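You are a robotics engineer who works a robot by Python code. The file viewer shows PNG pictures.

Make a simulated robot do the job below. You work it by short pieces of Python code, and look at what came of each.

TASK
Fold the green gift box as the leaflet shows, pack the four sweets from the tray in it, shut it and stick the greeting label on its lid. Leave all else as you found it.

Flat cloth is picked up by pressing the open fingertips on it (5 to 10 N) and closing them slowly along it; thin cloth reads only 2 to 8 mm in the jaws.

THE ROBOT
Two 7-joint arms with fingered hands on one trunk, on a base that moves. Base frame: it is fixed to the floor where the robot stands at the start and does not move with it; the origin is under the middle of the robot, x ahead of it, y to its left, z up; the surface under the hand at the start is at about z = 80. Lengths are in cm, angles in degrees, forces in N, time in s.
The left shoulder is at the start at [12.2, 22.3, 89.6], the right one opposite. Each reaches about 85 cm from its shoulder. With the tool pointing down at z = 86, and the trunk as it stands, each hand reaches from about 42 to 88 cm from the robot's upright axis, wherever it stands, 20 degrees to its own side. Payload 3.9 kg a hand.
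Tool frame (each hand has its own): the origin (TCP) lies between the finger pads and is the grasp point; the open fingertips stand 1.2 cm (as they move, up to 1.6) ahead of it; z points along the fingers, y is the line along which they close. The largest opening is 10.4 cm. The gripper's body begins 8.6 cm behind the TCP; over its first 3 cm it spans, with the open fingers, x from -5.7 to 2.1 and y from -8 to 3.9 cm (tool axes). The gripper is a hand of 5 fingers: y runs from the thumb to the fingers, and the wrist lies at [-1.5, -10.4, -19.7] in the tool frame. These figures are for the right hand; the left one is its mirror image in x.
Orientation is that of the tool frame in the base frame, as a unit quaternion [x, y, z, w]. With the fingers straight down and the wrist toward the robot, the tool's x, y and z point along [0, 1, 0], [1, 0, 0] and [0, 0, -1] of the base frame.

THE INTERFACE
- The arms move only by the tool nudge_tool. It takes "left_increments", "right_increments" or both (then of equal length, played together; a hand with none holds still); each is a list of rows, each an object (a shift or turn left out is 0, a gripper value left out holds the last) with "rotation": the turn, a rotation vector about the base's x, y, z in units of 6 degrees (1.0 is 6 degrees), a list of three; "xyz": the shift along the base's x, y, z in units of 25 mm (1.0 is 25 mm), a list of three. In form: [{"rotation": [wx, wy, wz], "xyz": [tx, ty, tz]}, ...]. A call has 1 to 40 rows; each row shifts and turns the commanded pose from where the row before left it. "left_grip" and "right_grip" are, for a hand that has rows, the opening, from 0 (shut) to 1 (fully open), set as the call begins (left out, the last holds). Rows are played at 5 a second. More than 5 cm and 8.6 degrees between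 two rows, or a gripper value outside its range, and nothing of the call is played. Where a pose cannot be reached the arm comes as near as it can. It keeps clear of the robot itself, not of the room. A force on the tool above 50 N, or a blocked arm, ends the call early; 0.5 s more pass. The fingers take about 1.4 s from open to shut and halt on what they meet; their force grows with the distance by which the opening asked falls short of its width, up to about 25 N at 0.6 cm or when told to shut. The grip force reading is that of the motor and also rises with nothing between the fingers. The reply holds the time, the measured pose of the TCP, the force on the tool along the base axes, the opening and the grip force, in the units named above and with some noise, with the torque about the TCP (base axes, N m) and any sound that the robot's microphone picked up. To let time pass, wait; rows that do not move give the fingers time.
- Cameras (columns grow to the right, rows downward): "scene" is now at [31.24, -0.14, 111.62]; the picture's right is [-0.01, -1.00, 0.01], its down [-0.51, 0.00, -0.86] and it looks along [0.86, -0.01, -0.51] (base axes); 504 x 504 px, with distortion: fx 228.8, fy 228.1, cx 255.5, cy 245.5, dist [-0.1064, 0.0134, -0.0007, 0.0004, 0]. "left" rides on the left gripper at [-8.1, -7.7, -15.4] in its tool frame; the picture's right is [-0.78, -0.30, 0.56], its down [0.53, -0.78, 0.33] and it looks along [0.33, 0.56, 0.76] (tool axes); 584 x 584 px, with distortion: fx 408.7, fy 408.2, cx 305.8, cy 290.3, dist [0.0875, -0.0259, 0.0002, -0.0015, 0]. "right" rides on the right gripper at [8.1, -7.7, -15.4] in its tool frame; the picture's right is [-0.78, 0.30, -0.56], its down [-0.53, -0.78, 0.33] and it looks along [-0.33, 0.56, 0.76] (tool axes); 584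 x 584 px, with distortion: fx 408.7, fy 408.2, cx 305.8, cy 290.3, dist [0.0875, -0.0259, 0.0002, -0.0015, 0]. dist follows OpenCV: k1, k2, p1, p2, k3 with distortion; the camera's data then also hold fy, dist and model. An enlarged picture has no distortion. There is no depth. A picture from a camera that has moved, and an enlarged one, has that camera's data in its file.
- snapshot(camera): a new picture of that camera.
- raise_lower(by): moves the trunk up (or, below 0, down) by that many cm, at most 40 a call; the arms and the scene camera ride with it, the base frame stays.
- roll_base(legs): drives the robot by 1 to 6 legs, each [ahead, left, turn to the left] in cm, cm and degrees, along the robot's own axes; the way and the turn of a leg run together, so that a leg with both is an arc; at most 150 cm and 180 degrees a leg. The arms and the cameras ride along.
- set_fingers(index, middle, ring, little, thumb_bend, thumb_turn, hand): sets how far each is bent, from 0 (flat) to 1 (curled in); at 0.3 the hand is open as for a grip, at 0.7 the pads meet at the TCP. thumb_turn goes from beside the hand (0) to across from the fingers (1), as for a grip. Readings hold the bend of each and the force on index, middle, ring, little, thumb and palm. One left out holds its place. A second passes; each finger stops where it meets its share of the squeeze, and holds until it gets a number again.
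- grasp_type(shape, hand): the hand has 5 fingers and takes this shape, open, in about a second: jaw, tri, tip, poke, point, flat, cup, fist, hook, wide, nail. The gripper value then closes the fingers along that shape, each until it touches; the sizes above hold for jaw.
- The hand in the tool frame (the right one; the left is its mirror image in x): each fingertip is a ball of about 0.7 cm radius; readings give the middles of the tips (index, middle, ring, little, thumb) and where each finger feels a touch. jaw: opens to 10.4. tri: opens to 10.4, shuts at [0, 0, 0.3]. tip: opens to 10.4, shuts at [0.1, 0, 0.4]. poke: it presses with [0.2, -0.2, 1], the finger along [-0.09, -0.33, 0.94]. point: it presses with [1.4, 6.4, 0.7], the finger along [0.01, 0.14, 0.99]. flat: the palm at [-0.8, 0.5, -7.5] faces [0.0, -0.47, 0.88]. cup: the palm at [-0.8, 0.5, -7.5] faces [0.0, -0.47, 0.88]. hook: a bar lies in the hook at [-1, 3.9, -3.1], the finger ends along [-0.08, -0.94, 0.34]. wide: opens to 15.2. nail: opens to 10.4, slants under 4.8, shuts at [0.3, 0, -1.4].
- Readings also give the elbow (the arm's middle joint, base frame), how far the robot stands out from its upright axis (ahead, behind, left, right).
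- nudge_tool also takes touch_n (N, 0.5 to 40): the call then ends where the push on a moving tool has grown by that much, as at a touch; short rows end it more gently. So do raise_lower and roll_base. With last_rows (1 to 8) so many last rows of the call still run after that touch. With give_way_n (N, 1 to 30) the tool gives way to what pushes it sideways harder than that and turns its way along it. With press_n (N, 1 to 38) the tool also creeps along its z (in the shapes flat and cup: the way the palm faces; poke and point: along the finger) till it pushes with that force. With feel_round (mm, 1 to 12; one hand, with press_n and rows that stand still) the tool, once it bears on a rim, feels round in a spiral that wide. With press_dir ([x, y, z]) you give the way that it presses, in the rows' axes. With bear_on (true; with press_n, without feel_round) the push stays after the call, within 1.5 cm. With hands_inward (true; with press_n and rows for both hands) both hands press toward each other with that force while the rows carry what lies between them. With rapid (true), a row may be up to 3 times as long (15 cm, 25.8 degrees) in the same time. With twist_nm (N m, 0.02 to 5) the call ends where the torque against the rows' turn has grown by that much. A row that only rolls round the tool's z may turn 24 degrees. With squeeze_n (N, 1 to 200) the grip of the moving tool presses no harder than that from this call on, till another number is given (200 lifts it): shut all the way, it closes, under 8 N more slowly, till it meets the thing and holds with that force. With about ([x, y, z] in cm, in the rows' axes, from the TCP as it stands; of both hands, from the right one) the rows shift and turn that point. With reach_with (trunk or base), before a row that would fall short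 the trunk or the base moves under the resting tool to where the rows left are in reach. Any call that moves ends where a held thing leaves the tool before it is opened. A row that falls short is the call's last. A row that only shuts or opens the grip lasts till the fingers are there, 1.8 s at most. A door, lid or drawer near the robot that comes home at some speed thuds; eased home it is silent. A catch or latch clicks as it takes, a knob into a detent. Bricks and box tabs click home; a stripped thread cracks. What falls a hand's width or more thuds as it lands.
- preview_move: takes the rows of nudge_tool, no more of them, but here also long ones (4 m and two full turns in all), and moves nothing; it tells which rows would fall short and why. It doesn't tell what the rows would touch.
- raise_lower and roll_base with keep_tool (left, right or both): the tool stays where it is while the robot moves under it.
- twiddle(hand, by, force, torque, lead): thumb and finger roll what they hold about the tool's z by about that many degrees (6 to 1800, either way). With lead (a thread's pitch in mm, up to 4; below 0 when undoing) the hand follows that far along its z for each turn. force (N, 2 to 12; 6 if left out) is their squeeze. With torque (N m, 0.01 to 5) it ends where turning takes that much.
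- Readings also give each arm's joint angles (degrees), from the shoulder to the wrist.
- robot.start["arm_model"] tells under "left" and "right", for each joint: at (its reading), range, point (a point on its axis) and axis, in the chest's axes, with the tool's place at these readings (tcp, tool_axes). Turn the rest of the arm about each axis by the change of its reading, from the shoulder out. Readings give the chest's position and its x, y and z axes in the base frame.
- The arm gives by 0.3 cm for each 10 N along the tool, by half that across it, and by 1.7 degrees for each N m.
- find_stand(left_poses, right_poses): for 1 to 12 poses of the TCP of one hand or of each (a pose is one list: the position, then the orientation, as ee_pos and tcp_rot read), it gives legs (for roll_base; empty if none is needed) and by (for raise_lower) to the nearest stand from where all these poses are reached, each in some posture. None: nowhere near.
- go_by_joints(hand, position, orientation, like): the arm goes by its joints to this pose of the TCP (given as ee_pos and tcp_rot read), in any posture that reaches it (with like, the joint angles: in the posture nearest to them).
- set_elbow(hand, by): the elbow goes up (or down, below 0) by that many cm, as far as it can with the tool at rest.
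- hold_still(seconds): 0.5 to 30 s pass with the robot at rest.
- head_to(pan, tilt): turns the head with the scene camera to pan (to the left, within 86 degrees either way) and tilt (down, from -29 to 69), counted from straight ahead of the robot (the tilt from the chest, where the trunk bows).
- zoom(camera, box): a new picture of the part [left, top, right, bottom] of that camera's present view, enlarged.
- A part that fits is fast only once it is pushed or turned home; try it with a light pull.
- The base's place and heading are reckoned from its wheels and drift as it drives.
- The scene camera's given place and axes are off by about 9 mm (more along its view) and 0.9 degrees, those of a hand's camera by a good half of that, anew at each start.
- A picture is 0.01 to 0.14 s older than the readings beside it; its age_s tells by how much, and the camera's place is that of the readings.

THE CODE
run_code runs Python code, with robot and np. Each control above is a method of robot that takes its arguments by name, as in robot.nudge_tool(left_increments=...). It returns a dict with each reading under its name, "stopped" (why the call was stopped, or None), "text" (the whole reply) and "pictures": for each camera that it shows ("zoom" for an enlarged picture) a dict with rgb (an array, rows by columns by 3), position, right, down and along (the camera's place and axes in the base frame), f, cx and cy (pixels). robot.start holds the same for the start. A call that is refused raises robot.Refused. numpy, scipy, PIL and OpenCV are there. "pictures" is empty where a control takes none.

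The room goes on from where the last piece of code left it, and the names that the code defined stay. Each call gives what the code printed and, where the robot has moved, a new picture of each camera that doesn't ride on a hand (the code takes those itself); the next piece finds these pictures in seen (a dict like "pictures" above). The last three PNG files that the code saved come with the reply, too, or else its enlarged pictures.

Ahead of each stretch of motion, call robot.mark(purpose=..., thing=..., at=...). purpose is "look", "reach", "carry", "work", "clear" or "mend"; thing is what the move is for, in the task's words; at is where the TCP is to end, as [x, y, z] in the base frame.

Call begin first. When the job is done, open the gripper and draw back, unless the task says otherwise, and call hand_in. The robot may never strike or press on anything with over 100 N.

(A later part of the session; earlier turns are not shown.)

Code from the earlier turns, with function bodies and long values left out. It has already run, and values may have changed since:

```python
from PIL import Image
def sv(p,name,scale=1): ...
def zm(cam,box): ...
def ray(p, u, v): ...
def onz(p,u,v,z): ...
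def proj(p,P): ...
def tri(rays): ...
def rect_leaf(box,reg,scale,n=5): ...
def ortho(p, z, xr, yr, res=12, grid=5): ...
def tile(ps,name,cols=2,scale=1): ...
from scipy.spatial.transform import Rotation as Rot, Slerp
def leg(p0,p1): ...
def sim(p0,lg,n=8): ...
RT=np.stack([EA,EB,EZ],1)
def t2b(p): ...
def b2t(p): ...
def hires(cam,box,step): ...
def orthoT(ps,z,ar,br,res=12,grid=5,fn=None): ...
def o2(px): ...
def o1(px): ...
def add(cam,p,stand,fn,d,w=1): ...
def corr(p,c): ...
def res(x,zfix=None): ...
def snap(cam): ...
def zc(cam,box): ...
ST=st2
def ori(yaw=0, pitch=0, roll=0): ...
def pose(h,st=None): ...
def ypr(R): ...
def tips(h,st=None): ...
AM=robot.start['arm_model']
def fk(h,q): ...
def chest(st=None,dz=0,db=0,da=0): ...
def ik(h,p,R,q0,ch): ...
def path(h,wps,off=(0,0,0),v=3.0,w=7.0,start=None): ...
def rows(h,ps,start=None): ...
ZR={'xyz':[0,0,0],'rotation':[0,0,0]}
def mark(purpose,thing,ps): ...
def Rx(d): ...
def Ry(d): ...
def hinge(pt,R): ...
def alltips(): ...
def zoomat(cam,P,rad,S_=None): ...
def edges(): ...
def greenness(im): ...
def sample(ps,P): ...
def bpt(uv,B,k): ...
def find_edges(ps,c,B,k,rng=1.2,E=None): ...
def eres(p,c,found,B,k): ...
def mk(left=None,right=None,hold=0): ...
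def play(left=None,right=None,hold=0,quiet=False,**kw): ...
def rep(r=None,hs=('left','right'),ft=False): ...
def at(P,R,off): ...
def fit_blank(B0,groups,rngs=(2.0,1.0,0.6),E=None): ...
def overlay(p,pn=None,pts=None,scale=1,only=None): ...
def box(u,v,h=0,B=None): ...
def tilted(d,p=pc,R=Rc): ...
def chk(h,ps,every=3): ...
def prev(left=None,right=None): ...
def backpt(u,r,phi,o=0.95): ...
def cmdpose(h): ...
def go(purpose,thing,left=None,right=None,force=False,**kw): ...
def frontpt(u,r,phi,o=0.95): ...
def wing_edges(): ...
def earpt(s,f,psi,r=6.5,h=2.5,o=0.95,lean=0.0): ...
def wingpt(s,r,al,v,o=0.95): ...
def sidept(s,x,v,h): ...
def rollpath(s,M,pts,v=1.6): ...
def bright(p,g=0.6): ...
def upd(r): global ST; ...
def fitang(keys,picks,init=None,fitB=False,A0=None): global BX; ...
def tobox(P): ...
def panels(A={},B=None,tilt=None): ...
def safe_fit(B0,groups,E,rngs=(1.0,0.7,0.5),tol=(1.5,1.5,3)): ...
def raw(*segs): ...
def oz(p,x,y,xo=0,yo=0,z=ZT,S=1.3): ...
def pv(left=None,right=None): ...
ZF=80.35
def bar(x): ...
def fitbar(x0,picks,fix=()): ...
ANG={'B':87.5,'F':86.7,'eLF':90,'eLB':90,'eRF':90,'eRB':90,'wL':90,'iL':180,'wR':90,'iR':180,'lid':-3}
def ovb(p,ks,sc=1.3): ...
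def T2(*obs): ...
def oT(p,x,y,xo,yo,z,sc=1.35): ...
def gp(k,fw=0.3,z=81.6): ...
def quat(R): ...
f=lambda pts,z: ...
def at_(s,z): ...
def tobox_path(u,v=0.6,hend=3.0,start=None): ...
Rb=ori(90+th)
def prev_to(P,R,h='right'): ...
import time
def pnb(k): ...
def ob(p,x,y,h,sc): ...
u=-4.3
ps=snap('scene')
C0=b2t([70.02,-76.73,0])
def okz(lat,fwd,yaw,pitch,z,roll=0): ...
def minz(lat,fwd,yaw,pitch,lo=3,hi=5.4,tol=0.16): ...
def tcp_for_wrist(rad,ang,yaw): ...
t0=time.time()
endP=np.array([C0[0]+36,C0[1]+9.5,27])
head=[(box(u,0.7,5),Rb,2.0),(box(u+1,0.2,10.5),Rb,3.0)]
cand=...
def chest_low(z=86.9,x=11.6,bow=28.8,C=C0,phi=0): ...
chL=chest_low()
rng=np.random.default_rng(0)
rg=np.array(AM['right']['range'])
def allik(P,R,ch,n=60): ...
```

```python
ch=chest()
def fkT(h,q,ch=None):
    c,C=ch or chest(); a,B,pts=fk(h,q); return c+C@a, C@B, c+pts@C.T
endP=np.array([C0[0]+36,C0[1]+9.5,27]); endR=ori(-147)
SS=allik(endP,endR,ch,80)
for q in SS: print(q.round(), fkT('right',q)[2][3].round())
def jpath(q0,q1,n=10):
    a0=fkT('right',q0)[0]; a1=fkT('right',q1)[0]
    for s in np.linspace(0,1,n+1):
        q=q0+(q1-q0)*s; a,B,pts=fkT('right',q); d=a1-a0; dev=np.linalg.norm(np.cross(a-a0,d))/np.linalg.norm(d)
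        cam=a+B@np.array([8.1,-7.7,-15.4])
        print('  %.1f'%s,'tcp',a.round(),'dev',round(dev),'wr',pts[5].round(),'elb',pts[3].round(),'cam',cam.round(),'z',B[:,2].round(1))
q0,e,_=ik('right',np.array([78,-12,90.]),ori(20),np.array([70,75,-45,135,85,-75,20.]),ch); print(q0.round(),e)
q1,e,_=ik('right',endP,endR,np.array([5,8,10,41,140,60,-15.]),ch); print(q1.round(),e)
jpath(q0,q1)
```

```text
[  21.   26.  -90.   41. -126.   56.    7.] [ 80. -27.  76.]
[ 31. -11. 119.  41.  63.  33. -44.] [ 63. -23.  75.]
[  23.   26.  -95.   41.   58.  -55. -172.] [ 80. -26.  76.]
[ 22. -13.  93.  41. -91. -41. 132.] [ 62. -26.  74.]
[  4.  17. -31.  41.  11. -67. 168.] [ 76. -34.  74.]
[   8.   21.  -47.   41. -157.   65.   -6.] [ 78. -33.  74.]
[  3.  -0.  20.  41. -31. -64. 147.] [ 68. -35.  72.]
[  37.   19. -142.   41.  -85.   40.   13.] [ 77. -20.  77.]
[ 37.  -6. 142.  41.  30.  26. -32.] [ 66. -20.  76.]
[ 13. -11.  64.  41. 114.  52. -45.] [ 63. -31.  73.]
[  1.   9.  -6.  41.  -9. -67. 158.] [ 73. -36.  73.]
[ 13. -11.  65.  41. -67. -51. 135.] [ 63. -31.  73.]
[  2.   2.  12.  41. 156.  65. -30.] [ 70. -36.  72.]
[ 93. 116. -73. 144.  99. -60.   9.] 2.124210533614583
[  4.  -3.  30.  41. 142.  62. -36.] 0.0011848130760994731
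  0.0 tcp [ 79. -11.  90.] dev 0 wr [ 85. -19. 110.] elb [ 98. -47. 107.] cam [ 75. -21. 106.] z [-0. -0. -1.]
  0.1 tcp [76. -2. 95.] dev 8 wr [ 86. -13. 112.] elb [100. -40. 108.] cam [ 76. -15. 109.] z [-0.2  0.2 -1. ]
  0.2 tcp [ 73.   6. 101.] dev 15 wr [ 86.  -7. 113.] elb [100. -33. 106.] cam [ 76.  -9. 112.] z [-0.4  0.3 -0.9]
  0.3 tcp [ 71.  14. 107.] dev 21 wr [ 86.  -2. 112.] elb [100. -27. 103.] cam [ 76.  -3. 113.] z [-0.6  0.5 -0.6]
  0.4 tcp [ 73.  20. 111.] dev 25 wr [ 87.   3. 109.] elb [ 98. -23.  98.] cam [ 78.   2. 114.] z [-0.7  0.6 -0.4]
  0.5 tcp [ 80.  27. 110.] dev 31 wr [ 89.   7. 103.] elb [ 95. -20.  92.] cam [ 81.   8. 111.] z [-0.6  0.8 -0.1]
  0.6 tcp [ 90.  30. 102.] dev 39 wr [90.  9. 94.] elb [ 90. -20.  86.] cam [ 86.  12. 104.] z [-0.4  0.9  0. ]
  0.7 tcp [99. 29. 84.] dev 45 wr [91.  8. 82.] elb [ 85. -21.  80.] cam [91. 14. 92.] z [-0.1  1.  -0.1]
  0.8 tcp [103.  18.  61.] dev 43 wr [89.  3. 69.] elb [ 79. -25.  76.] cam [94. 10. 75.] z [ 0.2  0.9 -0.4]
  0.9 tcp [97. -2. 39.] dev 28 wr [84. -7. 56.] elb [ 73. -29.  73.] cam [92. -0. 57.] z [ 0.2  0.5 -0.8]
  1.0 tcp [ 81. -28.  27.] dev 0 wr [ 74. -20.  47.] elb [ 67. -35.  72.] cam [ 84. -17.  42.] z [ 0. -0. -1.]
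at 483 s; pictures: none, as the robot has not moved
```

```python
def contq(h,ps,q=None,ch=None):
    q=np.array(ST[h+'_joint angles']) if q is None else q
    for p,R in ps: q,e,pts=ik(h,p,R,q,ch or chest())
    return q
w=head+[((56,2.5,92.5),ori(70),3.8),((80,-3,90),ori(40,-3),4.2),((96,-10,76),ori(5,-10),4.2),((98,-19,54),ori(-35,-22),4.2),((92,-24,38),ori(-60,-28),4.0)]
Rp=path('right',w,w=8.4); print(len(Rp)); pv(None,Rp); chk('right',Rp)
q0=contq('right',Rp)
for qe in ([4,-3,30,41,142,62,-36],[10,22,-55,41,-150,63,-3],[2,2,12,41,156,65,-30]):
    q1,e,_=ik('right',endP,endR,np.array(qe,float),ch); print(q0.round(),q1.round()); jpath(q0,q1,6)
```

```text
32
['every row is in reach']
   0 [ 75.  16. -58.  84.  81. -78. -29.] 0.0 elb [75. -4. 93.] wr [ 52.  13. 103.]
   3 [ 83.  18. -58.  86.  88. -82. -24.] 0.0 elb [76. -3. 98.] wr [ 53.  12. 110.]
   6 [ 81.  36. -56. 108.  90. -80.  -9.] 0.0 elb [85. -7. 98.] wr [ 61.   5. 112.]
   9 [ 79.  57. -53. 123.  93. -77.  -1.] 0.0 elb [ 94. -15. 100.] wr [ 70.  -1. 112.]
   12 [ 74.  83. -53. 128. 100. -68.  -5.] 0.0 elb [100. -28. 104.] wr [ 80.  -6. 111.]
   15 [ 73. 104. -63. 127. 103. -56. -11.] 0.0 elb [100. -39. 109.] wr [ 89. -11. 108.]
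   18 [ 68. 113. -77. 124.  95. -43.  -6.] 0.0 elb [ 99. -43. 111.] wr [ 94. -15. 102.]
   21 [ 64. 112. -91. 117.  80. -31.  13.] 0.0 elb [ 99. -43. 111.] wr [ 98. -18.  94.]
   24 [  63.  102. -109.  110.   49.  -24.   58.] 0.0 elb [100. -38. 107.] wr [ 98. -20.  83.]
   27 [  43.   86. -106.   97.   24.  -20.  107.] 0.0 elb [100. -32. 102.] wr [ 97. -22.  73.]
   30 [ 23.  71. -92.  82.  18. -21. 128.] 0.0 elb [ 98. -31.  93.] wr [ 94. -25.  64.]
   31 [ 17.  65. -86.  76.  21. -20. 128.] 0.0 elb [ 97. -31.  90.] wr [ 93. -25.  60.]
[ 14.  65. -83.  76.  22. -21. 125.] [  5.  -5.  37.  41. 136.  60. -38.]
  0.0 tcp [ 92. -24.  38.] dev 0 wr [ 93. -25.  60.] elb [ 97. -32.  90.] cam [ 88. -17.  55.] z [-0.4 -0.2 -0.9]
  0.2 tcp [80. -8. 39.] dev 20 wr [ 88. -17.  58.] elb [ 93. -31.  84.] cam [82. -7. 58.] z [-0.7  0.  -0.7]
  0.3 tcp [77.  6. 45.] dev 34 wr [ 85. -10.  58.] elb [ 88. -31.  80.] cam [81. -1. 62.] z [-0.7  0.4 -0.5]
  0.5 tcp [84. 13. 50.] dev 38 wr [83. -8. 57.] elb [ 83. -31.  76.] cam [83.  1. 64.] z [-0.4  0.8 -0.4]
  0.7 tcp [94.  8. 47.] dev 29 wr [83. -9. 55.] elb [ 78. -32.  74.] cam [86. -1. 61.] z [ 0.1  0.9 -0.5]
  0.8 tcp [96. -8. 36.] dev 15 wr [ 80. -13.  51.] elb [ 72. -33.  73.] cam [88. -7. 54.] z [ 0.4  0.5 -0.8]
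  1.0 tcp [ 81. -28.  27.] dev 0 wr [ 74. -20.  47.] elb [ 66. -34.  72.] cam [ 84. -17.  42.] z [-0.  0. -1.]
[ 14.  65. -83.  76.  22. -21. 125.] [  15.   25.  -71.   41. -139.   61.    2.]
  0.0 tcp [ 92. -24.  38.] dev 0 wr [ 93. -25.  60.] elb [ 97. -32.  90.] cam [ 88. -17.  55.] z [-0.4 -0.2 -0.9]
  0.2 tcp [ 86. -21.  36.] dev 5 wr [ 90. -24.  57.] elb [ 95. -32.  86.] cam [ 81. -21.  54.] z [-0.2 -0.4 -0.9]
  0.3 tcp [ 81. -22.  33.] dev 7 wr [ 88. -23.  55.] elb [ 92. -31.  84.] cam [ 79. -28.  51.] z [ 0.1 -0.3 -1. ]
  0.5 tcp [ 78. -24.  31.] dev 6 wr [ 85. -22.  52.] elb [ 90. -31.  81.] cam [ 82. -31.  48.] z [ 0.2 -0.1 -1. ]
  0.7 tcp [ 77. -26.  29.] dev 5 wr [ 82. -21.  50.] elb [ 87. -30.  79.] cam [ 86. -30.  45.] z [ 0.2  0.1 -1. ]
  0.8 tcp [ 79. -28.  27.] dev 2 wr [ 78. -21.  48.] elb [ 83. -30.  77.] cam [ 87. -24.  44.] z [ 0.   0.2 -1. ]
  1.0 tcp [ 81. -28.  27.] dev 0 wr [ 74. -20.  47.] elb [ 80. -30.  75.] cam [ 84. -17.  42.] z [-0.  0. -1.]
[ 14.  65. -83.  76.  22. -21. 125.] [  4.  -3.  28.  41. 143.  62. -35.]
  0.0 tcp [ 92. -24.  38.] dev 0 wr [ 93. -25.  60.] elb [ 97. -32.  90.] cam [ 88. -17.  55.] z [-0.4 -0.2 -0.9]
  0.2 tcp [80. -9. 39.] dev 18 wr [ 88. -17.  58.] elb [ 93. -31.  84.] cam [83. -8. 57.] z [-0.7  0.  -0.7]
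  0.3 tcp [77.  4. 44.] dev 33 wr [ 85. -12.  57.] elb [ 89. -31.  80.] cam [81. -2. 61.] z [-0.7  0.4 -0.5]
  0.5 tcp [83. 12. 48.] dev 37 wr [83. -9. 56.] elb [ 84. -32.  77.] cam [83. -1. 63.] z [-0.5  0.8 -0.4]
  0.7 tcp [93.  7. 45.] dev 29 wr [ 82. -10.  54.] elb [ 78. -32.  74.] cam [86. -2. 60.] z [ 0.   0.9 -0.5]
  0.8 tcp [95. -8. 36.] dev 15 wr [ 79. -14.  51.] elb [ 73. -33.  73.] cam [88. -7. 53.] z [ 0.3  0.5 -0.8]
  1.0 tcp [ 81. -28.  27.] dev 0 wr [ 74. -20.  47.] elb [ 67. -35.  72.] cam [ 84. -17.  42.] z [-0.  0. -1.]
at 483 s; pictures: scene
```

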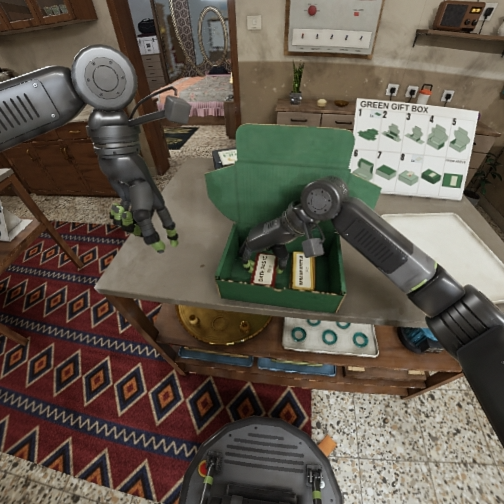

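```python
mark('clear','date sweet',box(u,0.9,3))
r=upd(robot.nudge_tool(right_increments=raw(((0,0,0.15),1))+[ZR],right_grip=0.70)); rep(r,['right'])
Rp=path('right',w,w=8.4)
pL,RLm=pose('left')
Lp=path('left',[(pL+[-9,-3,0],None,1.2)])
r=go('mend','apricot sweet on the floor',Lp,Rp)
ps=zoomat('scene',box(0,0,5),16); sv(ps,'a.png',1.3)
```

```text
t 483.5 stopped: None
  right p [41.22 11.69 81.56] ypr [87.3 -0.3 -0.4] F [-0.   0.5 -0.1] w 5.97 ff [0.0, 0.0, 0.1, 0.0, 0.0, 0.0] q [ 71.  15. -57.  84.  78. -78. -30.]
t 490.8 stopped: None
  left p [13.08 -4.84 99.72] ypr [-10.  -51.1   0.1] F [ 0.6  0.2 -0.4] w 7.36 ff [0.0, 0.0, 0.0, 0.1, 0.0, 0.0] q [ 131.   62. -106.  103.  115. -111.   32.]
  right p [ 92.17 -24.25  37.89] ypr [-59.7 -27.7   0.2] F [-0.6 -0.4  0.1] w 7.26 ff [0.0, 0.1, 0.0, 0.0, 0.1, 0.1] q [  30.   63. -107.   74.    8.  -18.  149.]
at 491 s; pictures: scene, a.png
```

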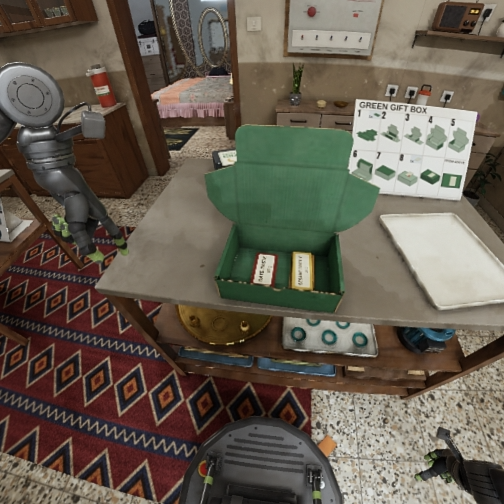

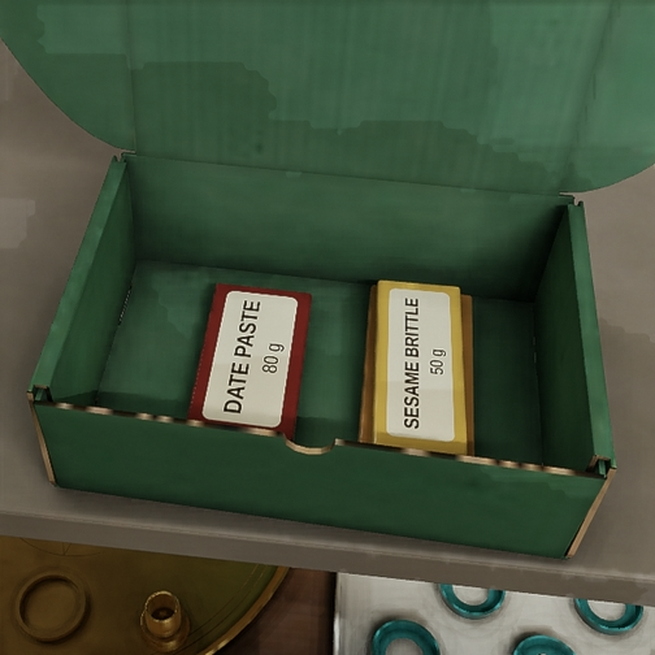

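```python
pr=snap('right'); print(b2t(pr['position']),pr['along']@RT, proj(pr,t2b([71.4,-20.3,1])))
sv(pr,'a.png',1.4)
zf=zoomat('right',[71.4,-20.3,1],10); sv(zf,'b.png',1.4)
zs=zoomat('scene',[71.4,-20.3,1],14); sv(zs,'c.png',1.4)
```

```text
[ 88.12 -17.84  55.03] [ 0.29 -0.22 -0.93] [  7.13 348.07]
at 491 s; pictures: a.png, b.png, c.png
```

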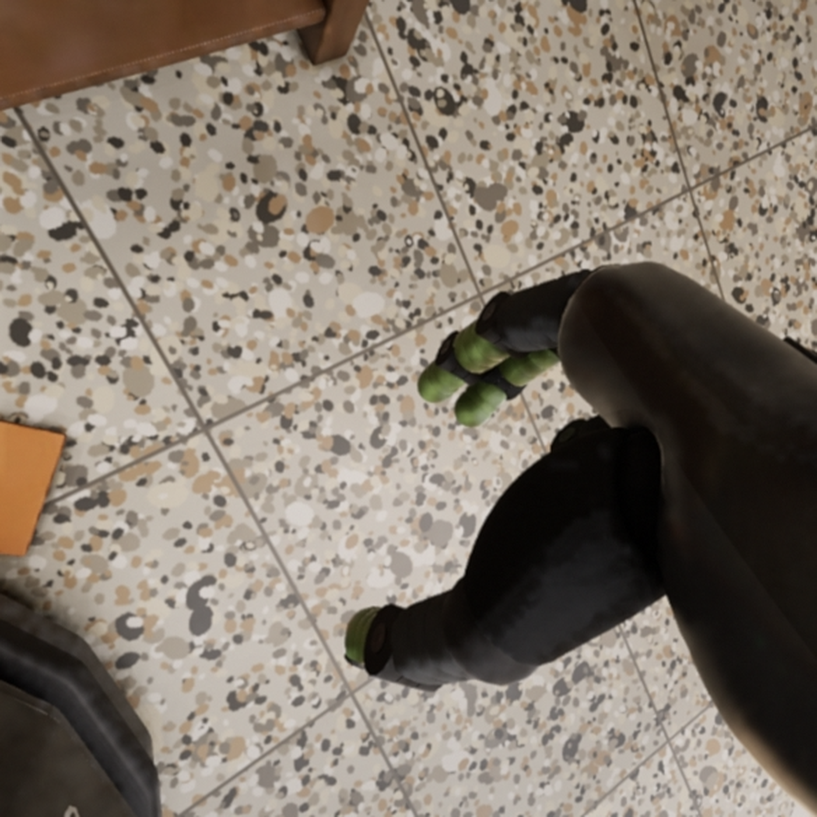

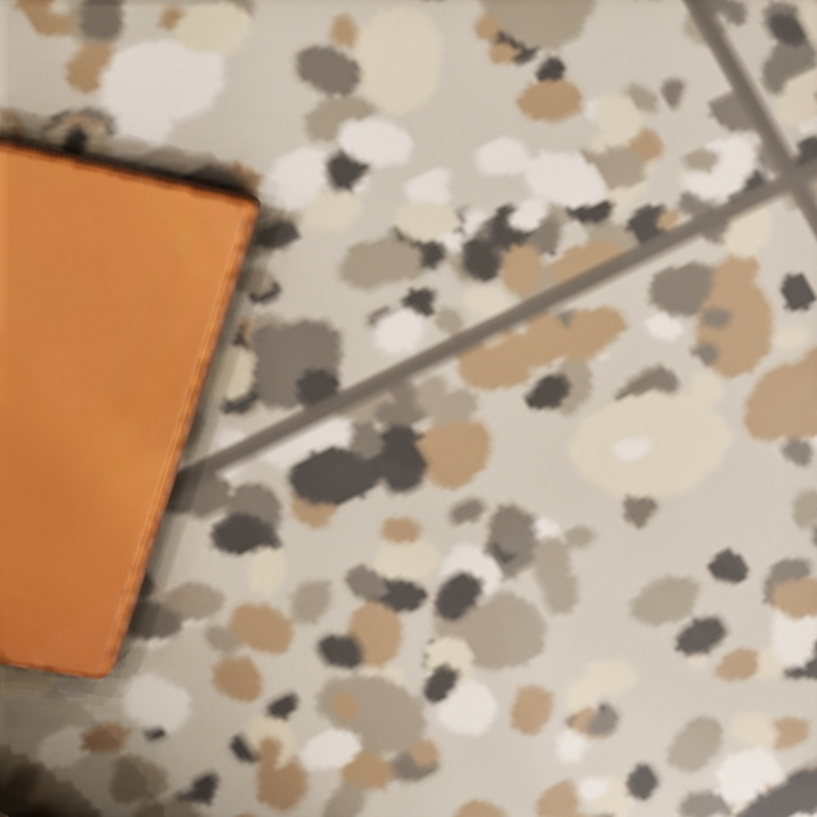

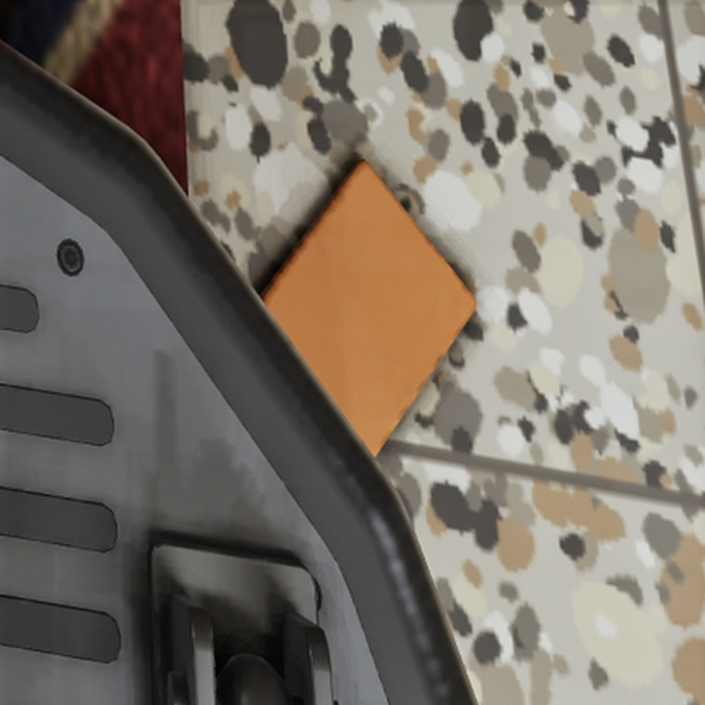

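```python
c1=np.array(oT(zf,258,203,0,0,1.1,1.4)); c2=np.array(oT(zf,108,677,0,0,1.1,1.4)); c0=np.array(oT(zf,0,147,0,0,1.1,1.4))
print(c0,c1,c2,np.linalg.norm(c2-c1),np.degrees(np.arctan2(*(c1-c2)[::-1])))
print([oT(zs,x,y,0,0,1.1,1.4) for x,y in [(363,157),(476,302),(376,457)]])
print(T2((zf,258,203,0,0,1.4),(zs,476,302,0,0,1.4)))
print('base edge',[oT(pr,x,y,0,0,hz,1.4) for hz in (5,15) for x,y in [(0,595),(85,640),(155,750)]])
q0=np.array(ST['right_joint angles'])
q1,e,_=ik('right',endP,endR,np.array([15,25,-80,41,-130,58,4.]),chest()); print(q0.round(),q1.round()); jpath(q0,q1,8)
```

```text
[ 73.16 -15.45] [ 76.44 -18.48] [ 69.67 -25.57] 9.803111750867677 46.32261130465349
[[72.75, -14.85], [76.61, -18.59], [72.25, -23.34]]
(array([ 76.52, -18.54,   1.44]), [0.06, 0.06])
base edge [[68.51, -26.7], [71.11, -32.79], [70.93, -43.59], [72.43, -24.93], [74.51, -29.8], [74.37, -38.44]]
[  30.   63. -107.   74.    8.  -18.  149.] [  20.   25.  -87.   40. -127.   57.    6.]
  0.0 tcp [ 92. -24.  37.] dev 0 wr [ 93. -26.  60.] elb [ 96. -29.  90.] cam [ 89. -17.  55.] z [-0.4 -0.2 -0.9]
  0.1 tcp [ 87. -23.  36.] dev 3 wr [ 91. -24.  58.] elb [ 95. -28.  88.] cam [ 82. -20.  54.] z [-0.3 -0.4 -0.9]
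  0.2 tcp [ 84. -24.  34.] dev 4 wr [ 89. -23.  56.] elb [ 93. -28.  85.] cam [ 79. -25.  52.] z [-0.1 -0.5 -0.9]
  0.4 tcp [ 81. -25.  32.] dev 4 wr [ 87. -22.  54.] elb [ 91. -27.  83.] cam [ 79. -29.  51.] z [ 0.2 -0.4 -0.9]
  0.5 tcp [ 80. -26.  31.] dev 4 wr [ 85. -21.  52.] elb [ 89. -27.  81.] cam [ 82. -31.  49.] z [ 0.3 -0.2 -0.9]
  0.6 tcp [ 80. -27.  29.] dev 3 wr [ 82. -21.  51.] elb [ 87. -27.  80.] cam [ 86. -30.  47.] z [ 0.3 -0.  -1. ]
  0.8 tcp [ 80. -28.  28.] dev 2 wr [ 80. -20.  49.] elb [ 85. -27.  78.] cam [ 88. -27.  45.] z [ 0.2  0.1 -1. ]
  0.9 tcp [ 80. -28.  27.] dev 1 wr [ 77. -20.  48.] elb [ 83. -27.  77.] cam [ 87. -22.  44.] z [ 0.1  0.1 -1. ]
  1.0 tcp [ 81. -28.  27.] dev 0 wr [ 74. -20.  47.] elb [ 80. -28.  76.] cam [ 84. -17.  42.] z [-0.  0. -1.]
at 491 s; pictures: none, as the robot has not moved
```

```python
AF=np.array([71.15,-20.2]); 
endP=np.array([C0[0]+34.6,C0[1]+8.6,26]); endR=ori(-148.3)
q1,e,_=ik('right',endP,endR,np.array([22,22,-90,35,-125,53,6.]),chest()); print(q1.round(),e)
mark('mend','apricot sweet on the floor',endP)
r=upd(robot.go_by_joints(hand='right',position=list(t2b(endP)),orientation=quat(endR),like=[float(v) for v in q1])); rep(r)
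mark('mend','apricot sweet on the floor',np.r_[AF,26])
r=upd(robot.roll_base(legs=[[0.8,5.0,14.6]])); rep(r); print(r['robot x, y, heading'], b2t(r['robot x, y, heading'][:2]+[0]), r['trunk travel left (down, up)'])
pr=snap('right'); sv(pr,'a.png',1.4)
```

```text
[  21.   22.  -93.   35. -122.   54.    7.] 0.00017663066458105847
t 494.8 stopped: None
  left p [13.   -5.05 99.55] ypr [ -9.9 -51.1   0. ] F [ 0.5  0.1 -0.7] w 7.36 ff [0.1, 0.0, 0.1, 0.1, 0.0, 0.0] q [ 131.   62. -106.  103.  115. -112.   32.]
  right p [ 79.91 -29.28  26.1 ] ypr [-148.4   -0.3    0.4] F [ 0.3  0.2 -0.6] w 7.26 ff [0.0, 0.1, 0.1, 0.0, 0.0, 0.0] q [  22.   21.  -96.   33. -119.   52.    6.]
t 496.7 stopped: None
  left p [  0.86 -13.67  99.73] ypr [  4.1 -51.1  -0.1] F [-0.5 -0.  -0.3] w 7.36 ff [0.0, 0.1, 0.1, 0.0, 0.0, 0.0] q [ 132.   62. -105.  106.  117. -112.   36.]
  right p [ 71.85 -20.97  25.97] ypr [-134.4   -0.2    0.4] F [-0.6  0.2 -0.3] w 7.26 ff [0.0, 0.0, 0.1, 0.0, 0.0, 0.1] q [  21.   20.  -95.   30. -119.   50.    5.]
[65.21, -75.61, 89.4] [ 40.41 -37.94   0.  ] [-17.7, 21.4]
at 497 s; pictures: scene, a.png
```

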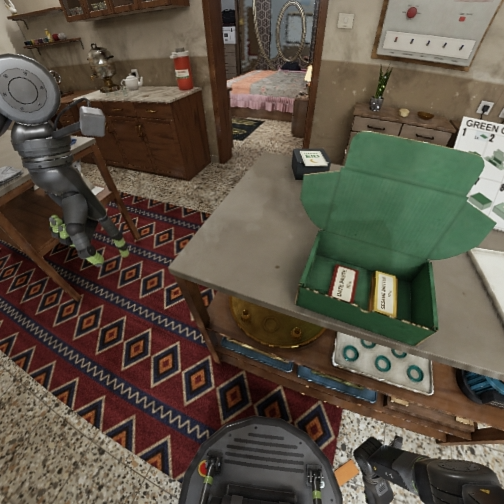

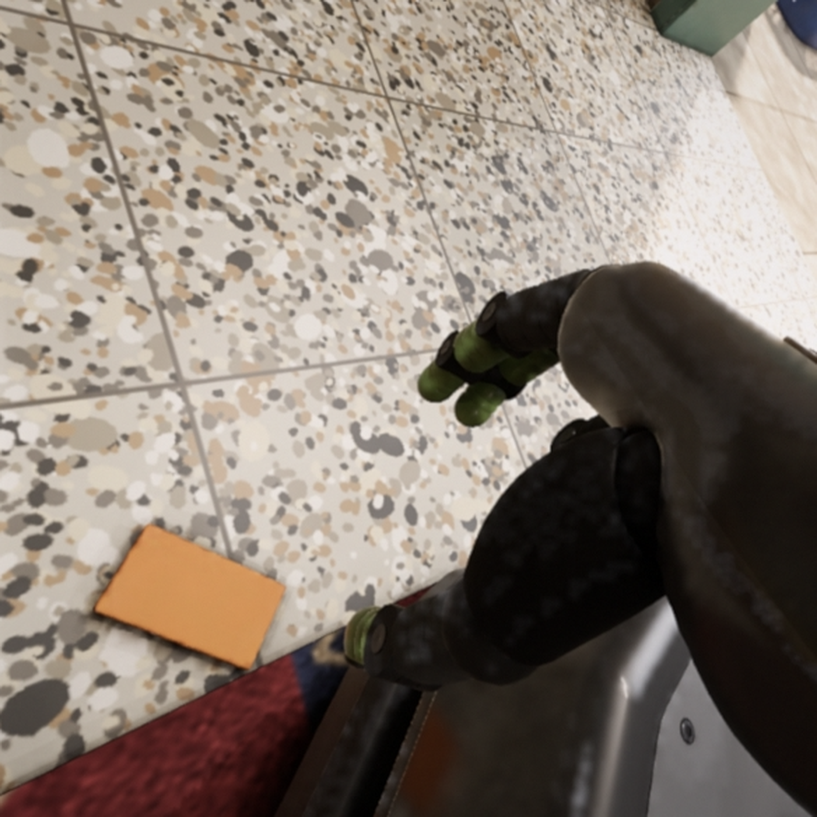

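```python
def meas(p,pts,sc,z=1.1):
    P=np.array([oT(p,x,y,0,0,z,sc) for x,y in pts]); c=P.mean(0); d=(P[0]-P[1]+P[3]-P[2])/2
    print(P.tolist(),'c',c.round(2),'L',np.linalg.norm(d).round(2),'W',np.linalg.norm((P[0]-P[3]+P[1]-P[2])/2).round(2),'ang',np.degrees(np.arctan2(d[1],d[0])).round(1)); return c
c=meas(pr,[(148,524),(285,587),(249,669),(95,609)],1.4)
mark('mend','apricot sweet on the floor',np.r_[AF,8.5])
r=upd(robot.raise_lower(by=-17.7)); rep(r); print(r['text'])
pr=snap('right'); sv(pr,'a.png',1.4)
```

```text
[[75.92, -17.99], [69.19, -25.0], [65.37, -21.4], [72.08, -14.39]] c [ 70.64 -19.69] L 9.71 W 5.26 ang 46.2
t 499.6 stopped: None
  left p [  0.38 -11.89  78.42] ypr [  4.4 -56.1  -1.3] F [0.4 0.2 0.5] w 7.36 ff [0.0, 0.1, 0.0, 0.0, 0.0, 0.0] q [ 168.   68. -116.  118.  127. -114.   41.]
  right p [ 72.   -20.93   8.4 ] ypr [-134.4   -0.3    0.3] F [-0.5 -0.4  0.5] w 7.26 ff [0.0, 0.0, 0.1, 0.1, 0.1, 0.0] q [  32.   36.  -91.   63. -139.   56.   26.]
   ['the left hand was carried 1.8 cm aside']
t: 499.6
left_ee_pos: [33.29, -40.08, 78.42]
left_tcp_rot: [0.087, 0.878, -0.469, -0.034]
left_force: [0.4, 0.1, 0.5]
left_moment: [0.04, 0.0, 0.01]
left_gripper_width: 7.36
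left_finger_force: 0.1
left_shape: fingers
left_bend: [0.0, 0.95, 0.95, 0.95, 0.86, 0.67]
left_finger forces: [0.0, 0.1, 0.0, 0.0, 0.0, 0.0]
left_fingertips: [[-1.17, 9.59, -2.56], [0.99, -1.15, -4.9], [2.41, -1.53, -5.53], [3.47, -1.37, -5.93], [-4.13, 1.29, -1.55]]
left_joint angles: [168.0, 68.2, -116.3, 117.9, 126.6, -113.5, 40.8]
left_elbow: [13.67, -50.12, 92.52]
right_ee_pos: [100.13, -67.35, 8.4]
right_tcp_rot: [0.964, 0.264, 0.002, -0.003]
right_force: [-0.6, -0.3, 0.5]
right_moment: [0.0, 0.0, 0.03]
right_gripper_width: 7.26
right_finger_force: 0.0
right_shape: tri
right_bend: [0.42, 0.42, 0.95, 0.96, 0.42, 0.99]
right_finger forces: [0.0, 0.0, 0.1, 0.1, 0.1, 0.0]
right_fingertips: [[0.89, 4.22, 0.44], [-0.96, 4.28, 0.43], [-2.51, -0.74, -5.61], [-3.66, -0.95, -6.23], [-0.06, -4.36, 0.3]]
right_joint angles: [32.5, 36.1, -90.6, 63.0, -138.8, 55.6, 26.4]
right_elbow: [105.69, -59.69, 55.3]
trunk travel left (down, up): [0.0, 39.1]
robot x, y, heading: [65.22, -75.59, 89.4]
stands out: [51.8, 47.1, 60.4, 45.8]
chest position: [64.61, -64.53, 85.29]
chest axes: [[0.0129, 0.8665, -0.499], [-0.9999, 0.0086, -0.0109], [-0.0052, 0.4991, 0.8665]]
head pan, tilt: [6.0, 38.0]
the left hand was carried 1.8 cm aside
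at 500 s; pictures: scene, a.png
```

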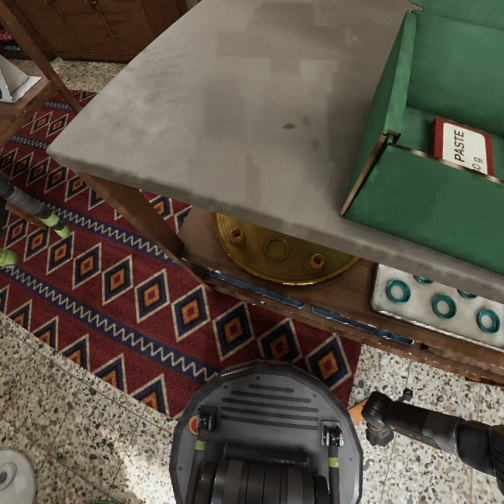

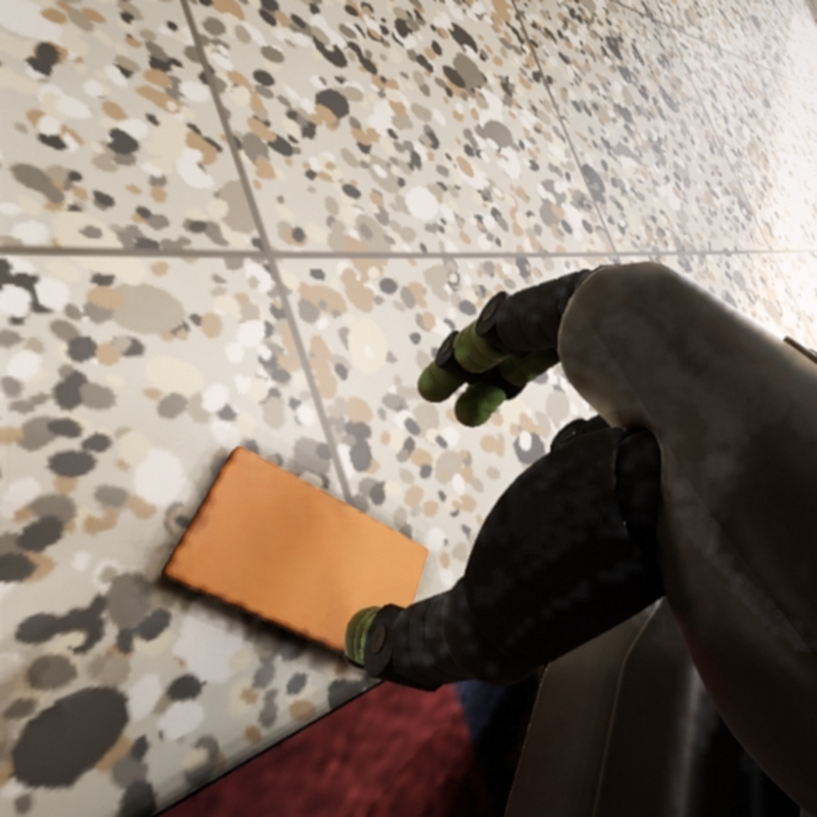

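```python
for zz in (1.1,):
    P=np.array([oT(pr,x,y,0,0,zz,1.4) for x,y in [(238,447),(430,550),(166,573)]]); print(P,np.linalg.norm(P[1]-P[0]),np.linalg.norm(P[2]-P[0]),(P[1]+P[2])/2,np.degrees(np.arctan2(*(P[0]-P[1])[::-1])))
cA=(P[1]+P[2])/2
RA=ori(-133.8)
for z_ in (1.2,0.6,0):
    pv(None,path('right',[(np.r_[cA,3.2],RA,2),(np.r_[cA,z_],RA,0.4)]))
```

```text
[[ 75.85 -18.07]
 [ 69.18 -25.17]
 [ 72.06 -14.48]] 9.741606643670224 5.22036397198509 [ 70.62 -19.83] 46.78861159041442
['every row is in reach']
['every row is in reach']
['right hand would fall short: row 11 (row 11: the arm is stretched; short by 0.3 cm and 0.0 degrees; no clear posture reaches the last pose from here; with reach_with the robot looks for a place from which the rows are in reach)']
at 500 s; pictures: scene
```

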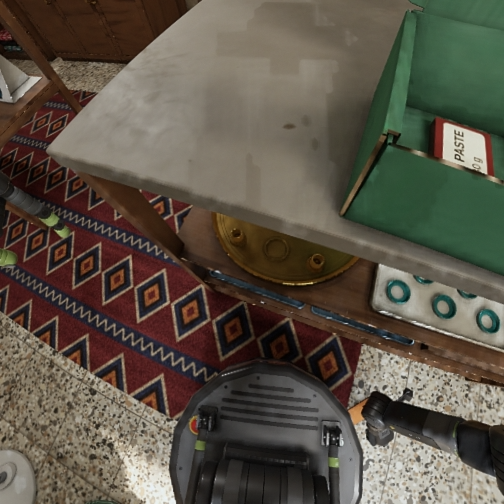

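```python
cA=np.array([70.75,-19.7])
r=go('mend','apricot sweet on the floor',None,path('right',[(np.r_[cA,5],RA,1.8),(np.r_[cA,2.9],RA,1.1)]))
pr=zoomat('right',np.r_[cA,1],9)
xa=np.array([cA[0],cA[1],46.4,9.8,5.3,1.1]); Pb=bar(xa)-[0,0,ZF]
Image.fromarray(overlay(pr,{'t':Pb[:4]},pts=np.r_[tips('right')[[0,1,4]],tips('right')[[0,1,4]]-[0,0,1.75]],scale=1.5)).save('a.png')
```

```text
t 501.8 stopped: None
  right p [ 70.76 -19.61   2.84] ypr [-133.9    0.2    0.2] F [0.  0.  0.4] w 7.26 ff [0.0, 0.0, 0.0, 0.0, 0.1, 0.0] q [  33.   21.  -89.   35. -132.   48.   12.]
at 502 s; pictures: scene, a.png
```

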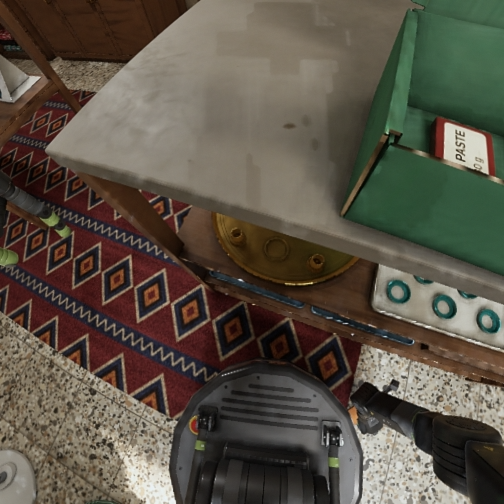

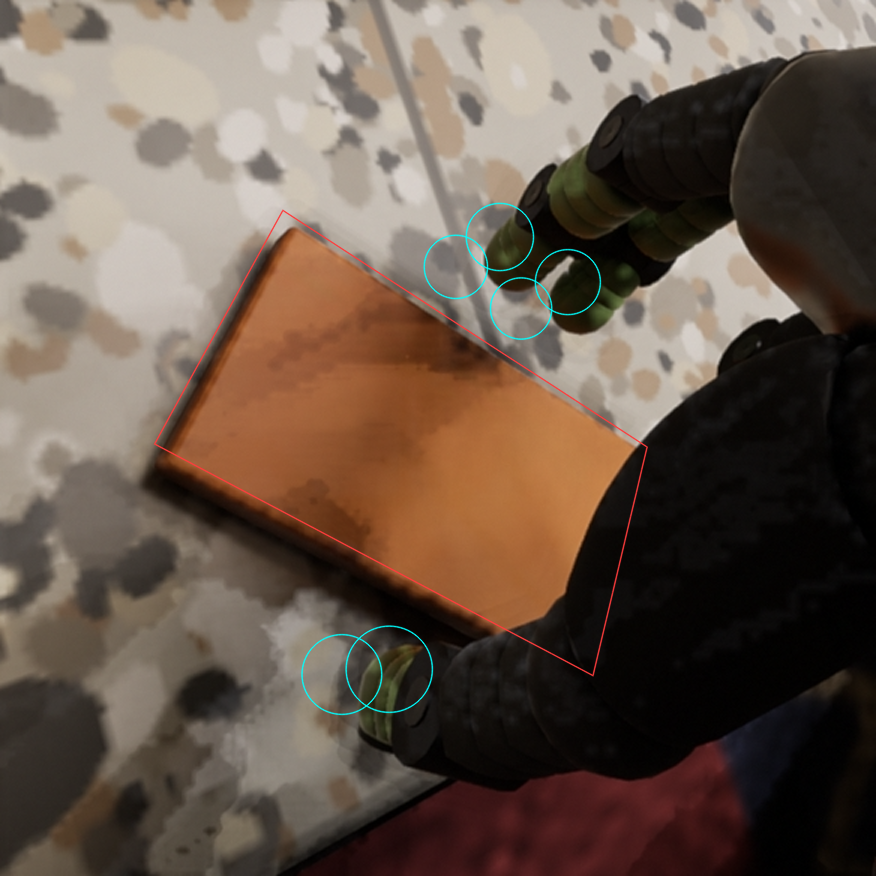

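```python
mark('mend','apricot sweet on the floor',np.r_[cA,1.1])
r=upd(robot.nudge_tool(right_increments=raw(((0,0,-0.9),1),((0,0,-1.25),6)),touch_n=3.5)); rep(r,['right']); print(r.get('right_touch'),tips('right').round(2)[[0,1,4]])
if pose('right')[0][2]<1.45:
    r=upd(robot.nudge_tool(right_increments=[ZR]*4,right_grip=0.0,squeeze_n=12,press_n=4)); rep(r,['right']); print(r['right_fingertips'],r.get('right_touch'))
    mark('mend','apricot sweet on the floor',pose('right')[0]+[0,0,2.6])
    r=upd(robot.nudge_tool(right_increments=raw(((0,0,0.8),2),((0,0,1.8),2)))); rep(r,['right']); print(r['right_fingertips'],r.get('right_touch'))
pr=zoomat('right',pose('right')[0],8); sv(bright(pr),'a.png',1.4)
```

```text
t 503.9 stopped: stopped in row 7 (right hand): the force on the tool changed by as much as was asked; the commanded pose now lies on the row's line, as far along as the tool got
  right p [ 70.83 -19.85   1.22] ypr [-133.9    0.1    0.1] F [-0.1 -0.1 -0.7] w 7.25 ff [0.0, 0.2, 0.0, 0.0, 0.0, 0.0] q [  32.   14.  -86.   20. -129.   43.    4.]
None [[ 74.49 -22.14   0.79]
 [ 73.39 -23.5    0.88]
 [ 67.72 -16.7    0.93]]
t 506.2 stopped: None
  right p [ 70.8  -19.85   1.17] ypr [-133.8    0.1    0.3] F [ 2.2 -0.6  1.5] w 4.96 ff [6.7, 6.8, 0.0, 0.0, 11.8, 0.1] q [  33.   14.  -86.   19. -128.   43.    4.]
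[[0.92, 3.11, 0.42], [-0.75, 3.22, 0.22], [-2.51, -0.46, -6.46], [-3.68, -0.64, -7.04], [0.0, -3.37, 0.24]] [[0.9, 2.66, 0.56], [-0.87, 2.72, 0.37], None, None, [0.11, -2.85, 0.32]]
t 507.4 stopped: None
  right p [ 70.79 -19.62   3.87] ypr [-133.9    0.1    0.2] F [-0.3 -0.4 -0.1] w 4.95 ff [5.6, 5.7, 0.0, 0.0, 11.4, 0.0] q [  33.   25.  -89.   43. -134.   50.   16.]
[[0.92, 3.11, 0.42], [-0.72, 3.2, 0.47], [-2.51, -0.46, -6.46], [-3.68, -0.64, -7.04], [0.0, -3.37, 0.24]] [[0.77, 2.63, 0.42], [-0.93, 2.72, 0.29], None, None, [0.06, -2.77, 0.34]]
at 507 s; pictures: scene, a.png
```

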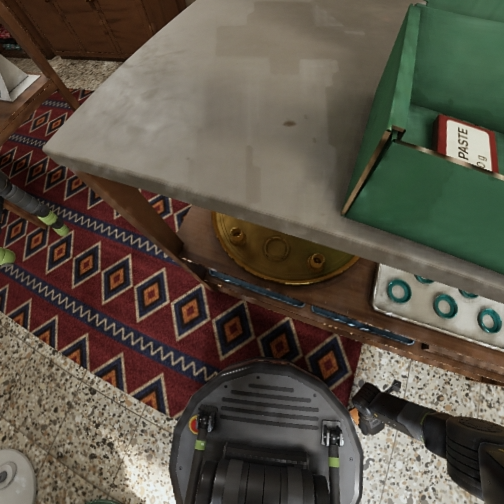

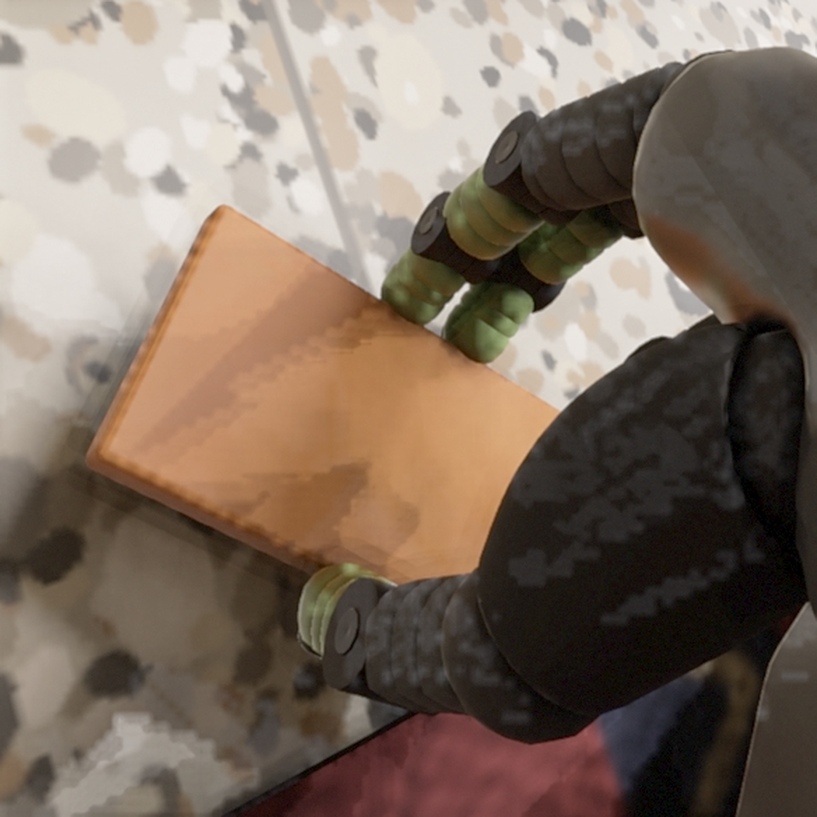

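```python
p,R=pose('right')
r=go('carry','apricot sweet',None,path('right',[(p+[0.6,0.2,4],RA,1.4),(p+[2.0,0.5,12],RA,2.2)]))
mark('carry','apricot sweet',pose('right')[0]+[0,0,18])
r=upd(robot.raise_lower(by=18.0)); rep(r); print(r.get('right_touch'), r['chest position'], r['trunk travel left (down, up)'])
ps=snap('scene'); zl=zoomat('scene',[24,57,86],13); sv(zl,'a.png',1.8)
```

```text
t 509.6 stopped: None
  right p [ 72.87 -19.36  15.68] ypr [-133.8    0.3   -0.2] F [ 0.8 -1.  -0.9] w 4.9 ff [5.8, 5.3, 0.0, 0.0, 11.2, 0.0] q [  34.   50.  -90.   86. -141.   65.   31.]
t 512.4 stopped: None
  left p [  0.31 -11.95  96.23] ypr [  3.9 -56.1  -1.4] F [1.1 0.4 0.6] w 7.36 ff [0.0, 0.0, 0.0, 0.0, 0.0, 0.1] q [ 116.   59.  -94.  100.  112. -115.   34.]
  right p [ 72.75 -19.23  33.76] ypr [-133.7   -0.1   -0.2] F [-0.3 -0.5 -0.3] w 4.9 ff [5.5, 5.9, 0.1, 0.0, 11.4, 0.1] q [  20.   39.  -84.   66. -132.   66.   15.]
[[0.81, 2.63, 0.42], [-0.95, 2.73, 0.39], None, None, [-0.02, -2.78, 0.32]] [64.17, -74.72, 106.45] [-18.0, 21.1]
at 512 s; pictures: scene, a.png
```

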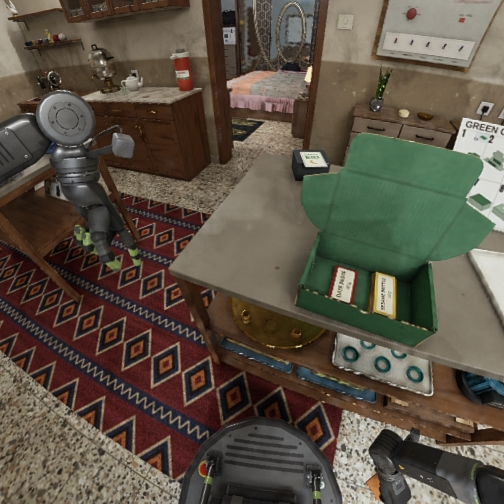

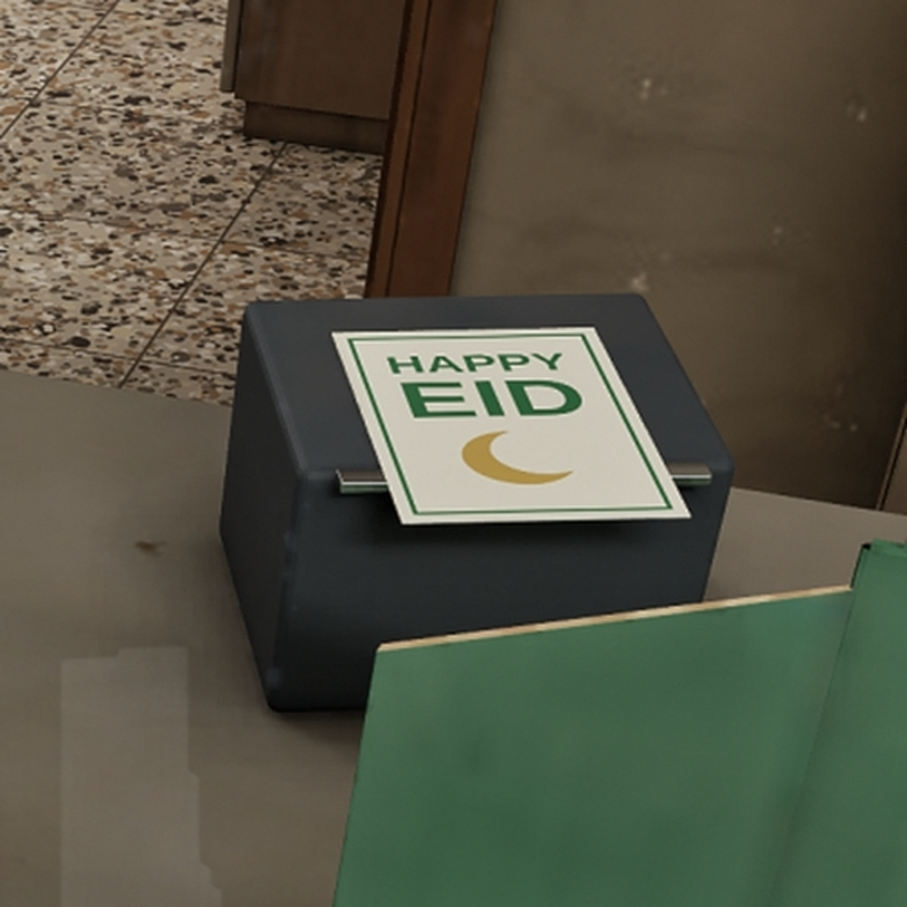

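```python
ZL=zl
print('bottom FL',oT(zl,270,708,0,0,80,1.8),'bottom BL',oT(zl,220,535,0,0,80,1.8))
for hz in (87.5,88,88.5):
    print(hz,'top FL',oT(zl,301,472,0,0,hz,1.8),'FR',oT(zl,735,464,0,0,hz,1.8),'BL',oT(zl,248,302,0,0,hz,1.8),'BR',oT(zl,642,294,0,0,hz,1.8))
    print('   label',[oT(zl,x,y,0,0,hz+0.1,1.8) for x,y in [(401,523),(691,517),(594,328),(331,333)]])
print(ANG)
for k,v in panels(ANG).items():
    if k in('lid','tuck','dL','dR','B','F'): print(k,np.array([tobox(x) for x in v]).round(2).tolist())
```

```text
bottom FL [20.54, 53.14] bottom BL [16.52, 62.71]
87.5 top FL [20.65, 52.48] FR [31.55, 56.92] BL [16.64, 62.4] BR [27.45, 66.88]
   label [[23.83, 50.38], [30.89, 53.3], [26.54, 63.85], [19.47, 60.95]]
88 top FL [20.84, 51.46] FR [31.58, 55.84] BL [16.88, 61.25] BR [27.54, 65.67]
   label [[23.97, 49.39], [30.94, 52.27], [26.65, 62.67], [19.67, 59.81]]
88.5 top FL [21.02, 50.45] FR [31.62, 54.76] BL [17.11, 60.1] BR [27.63, 64.45]
   label [[24.11, 48.4], [30.98, 51.24], [26.75, 61.5], [19.87, 58.68]]
{'B': 87.5, 'F': 86.7, 'eLF': 90, 'eLB': 90, 'eRF': 90, 'eRB': 90, 'wL': 90, 'iL': 180, 'wR': 90, 'iR': 180, 'lid': -3}
F [[-12.1, -8.14, 0.0], [12.1, -8.14, 0.0], [12.1, -8.57, 7.56], [-12.1, -8.57, 7.56]]
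B [[-12.1, 8.14, 0.0], [12.1, 8.14, 0.0], [12.1, 8.48, 7.77], [-12.1, 8.48, 7.77]]
lid [[-11.29, 8.48, 7.77], [11.29, 8.48, 7.77], [11.29, 9.94, 22.96], [-11.29, 9.94, 22.96]]
tuck [[-10.88, 9.94, 22.96], [10.88, 9.94, 22.96], [10.88, 10.44, 28.17], [10.37, 10.57, 29.49], [9.05, 10.62, 30.0], [-9.05, 10.62, 30.0], [-10.37, 10.57, 29.49], [-10.88, 10.44, 28.17]]
dL [[-11.29, 8.5, 8.03], [-13.53, 8.56, 8.63], [-15.56, 8.72, 10.36], [-18.18, 9.1, 14.29], [-18.18, 9.65, 19.95], [-11.29, 9.88, 22.35]]
dR [[11.29, 8.5, 8.03], [13.53, 8.56, 8.63], [15.56, 8.72, 10.36], [18.18, 9.1, 14.29], [18.18, 9.65, 19.95], [11.29, 9.88, 22.35]]
at 512 s; pictures: none, as the robot has not moved
```

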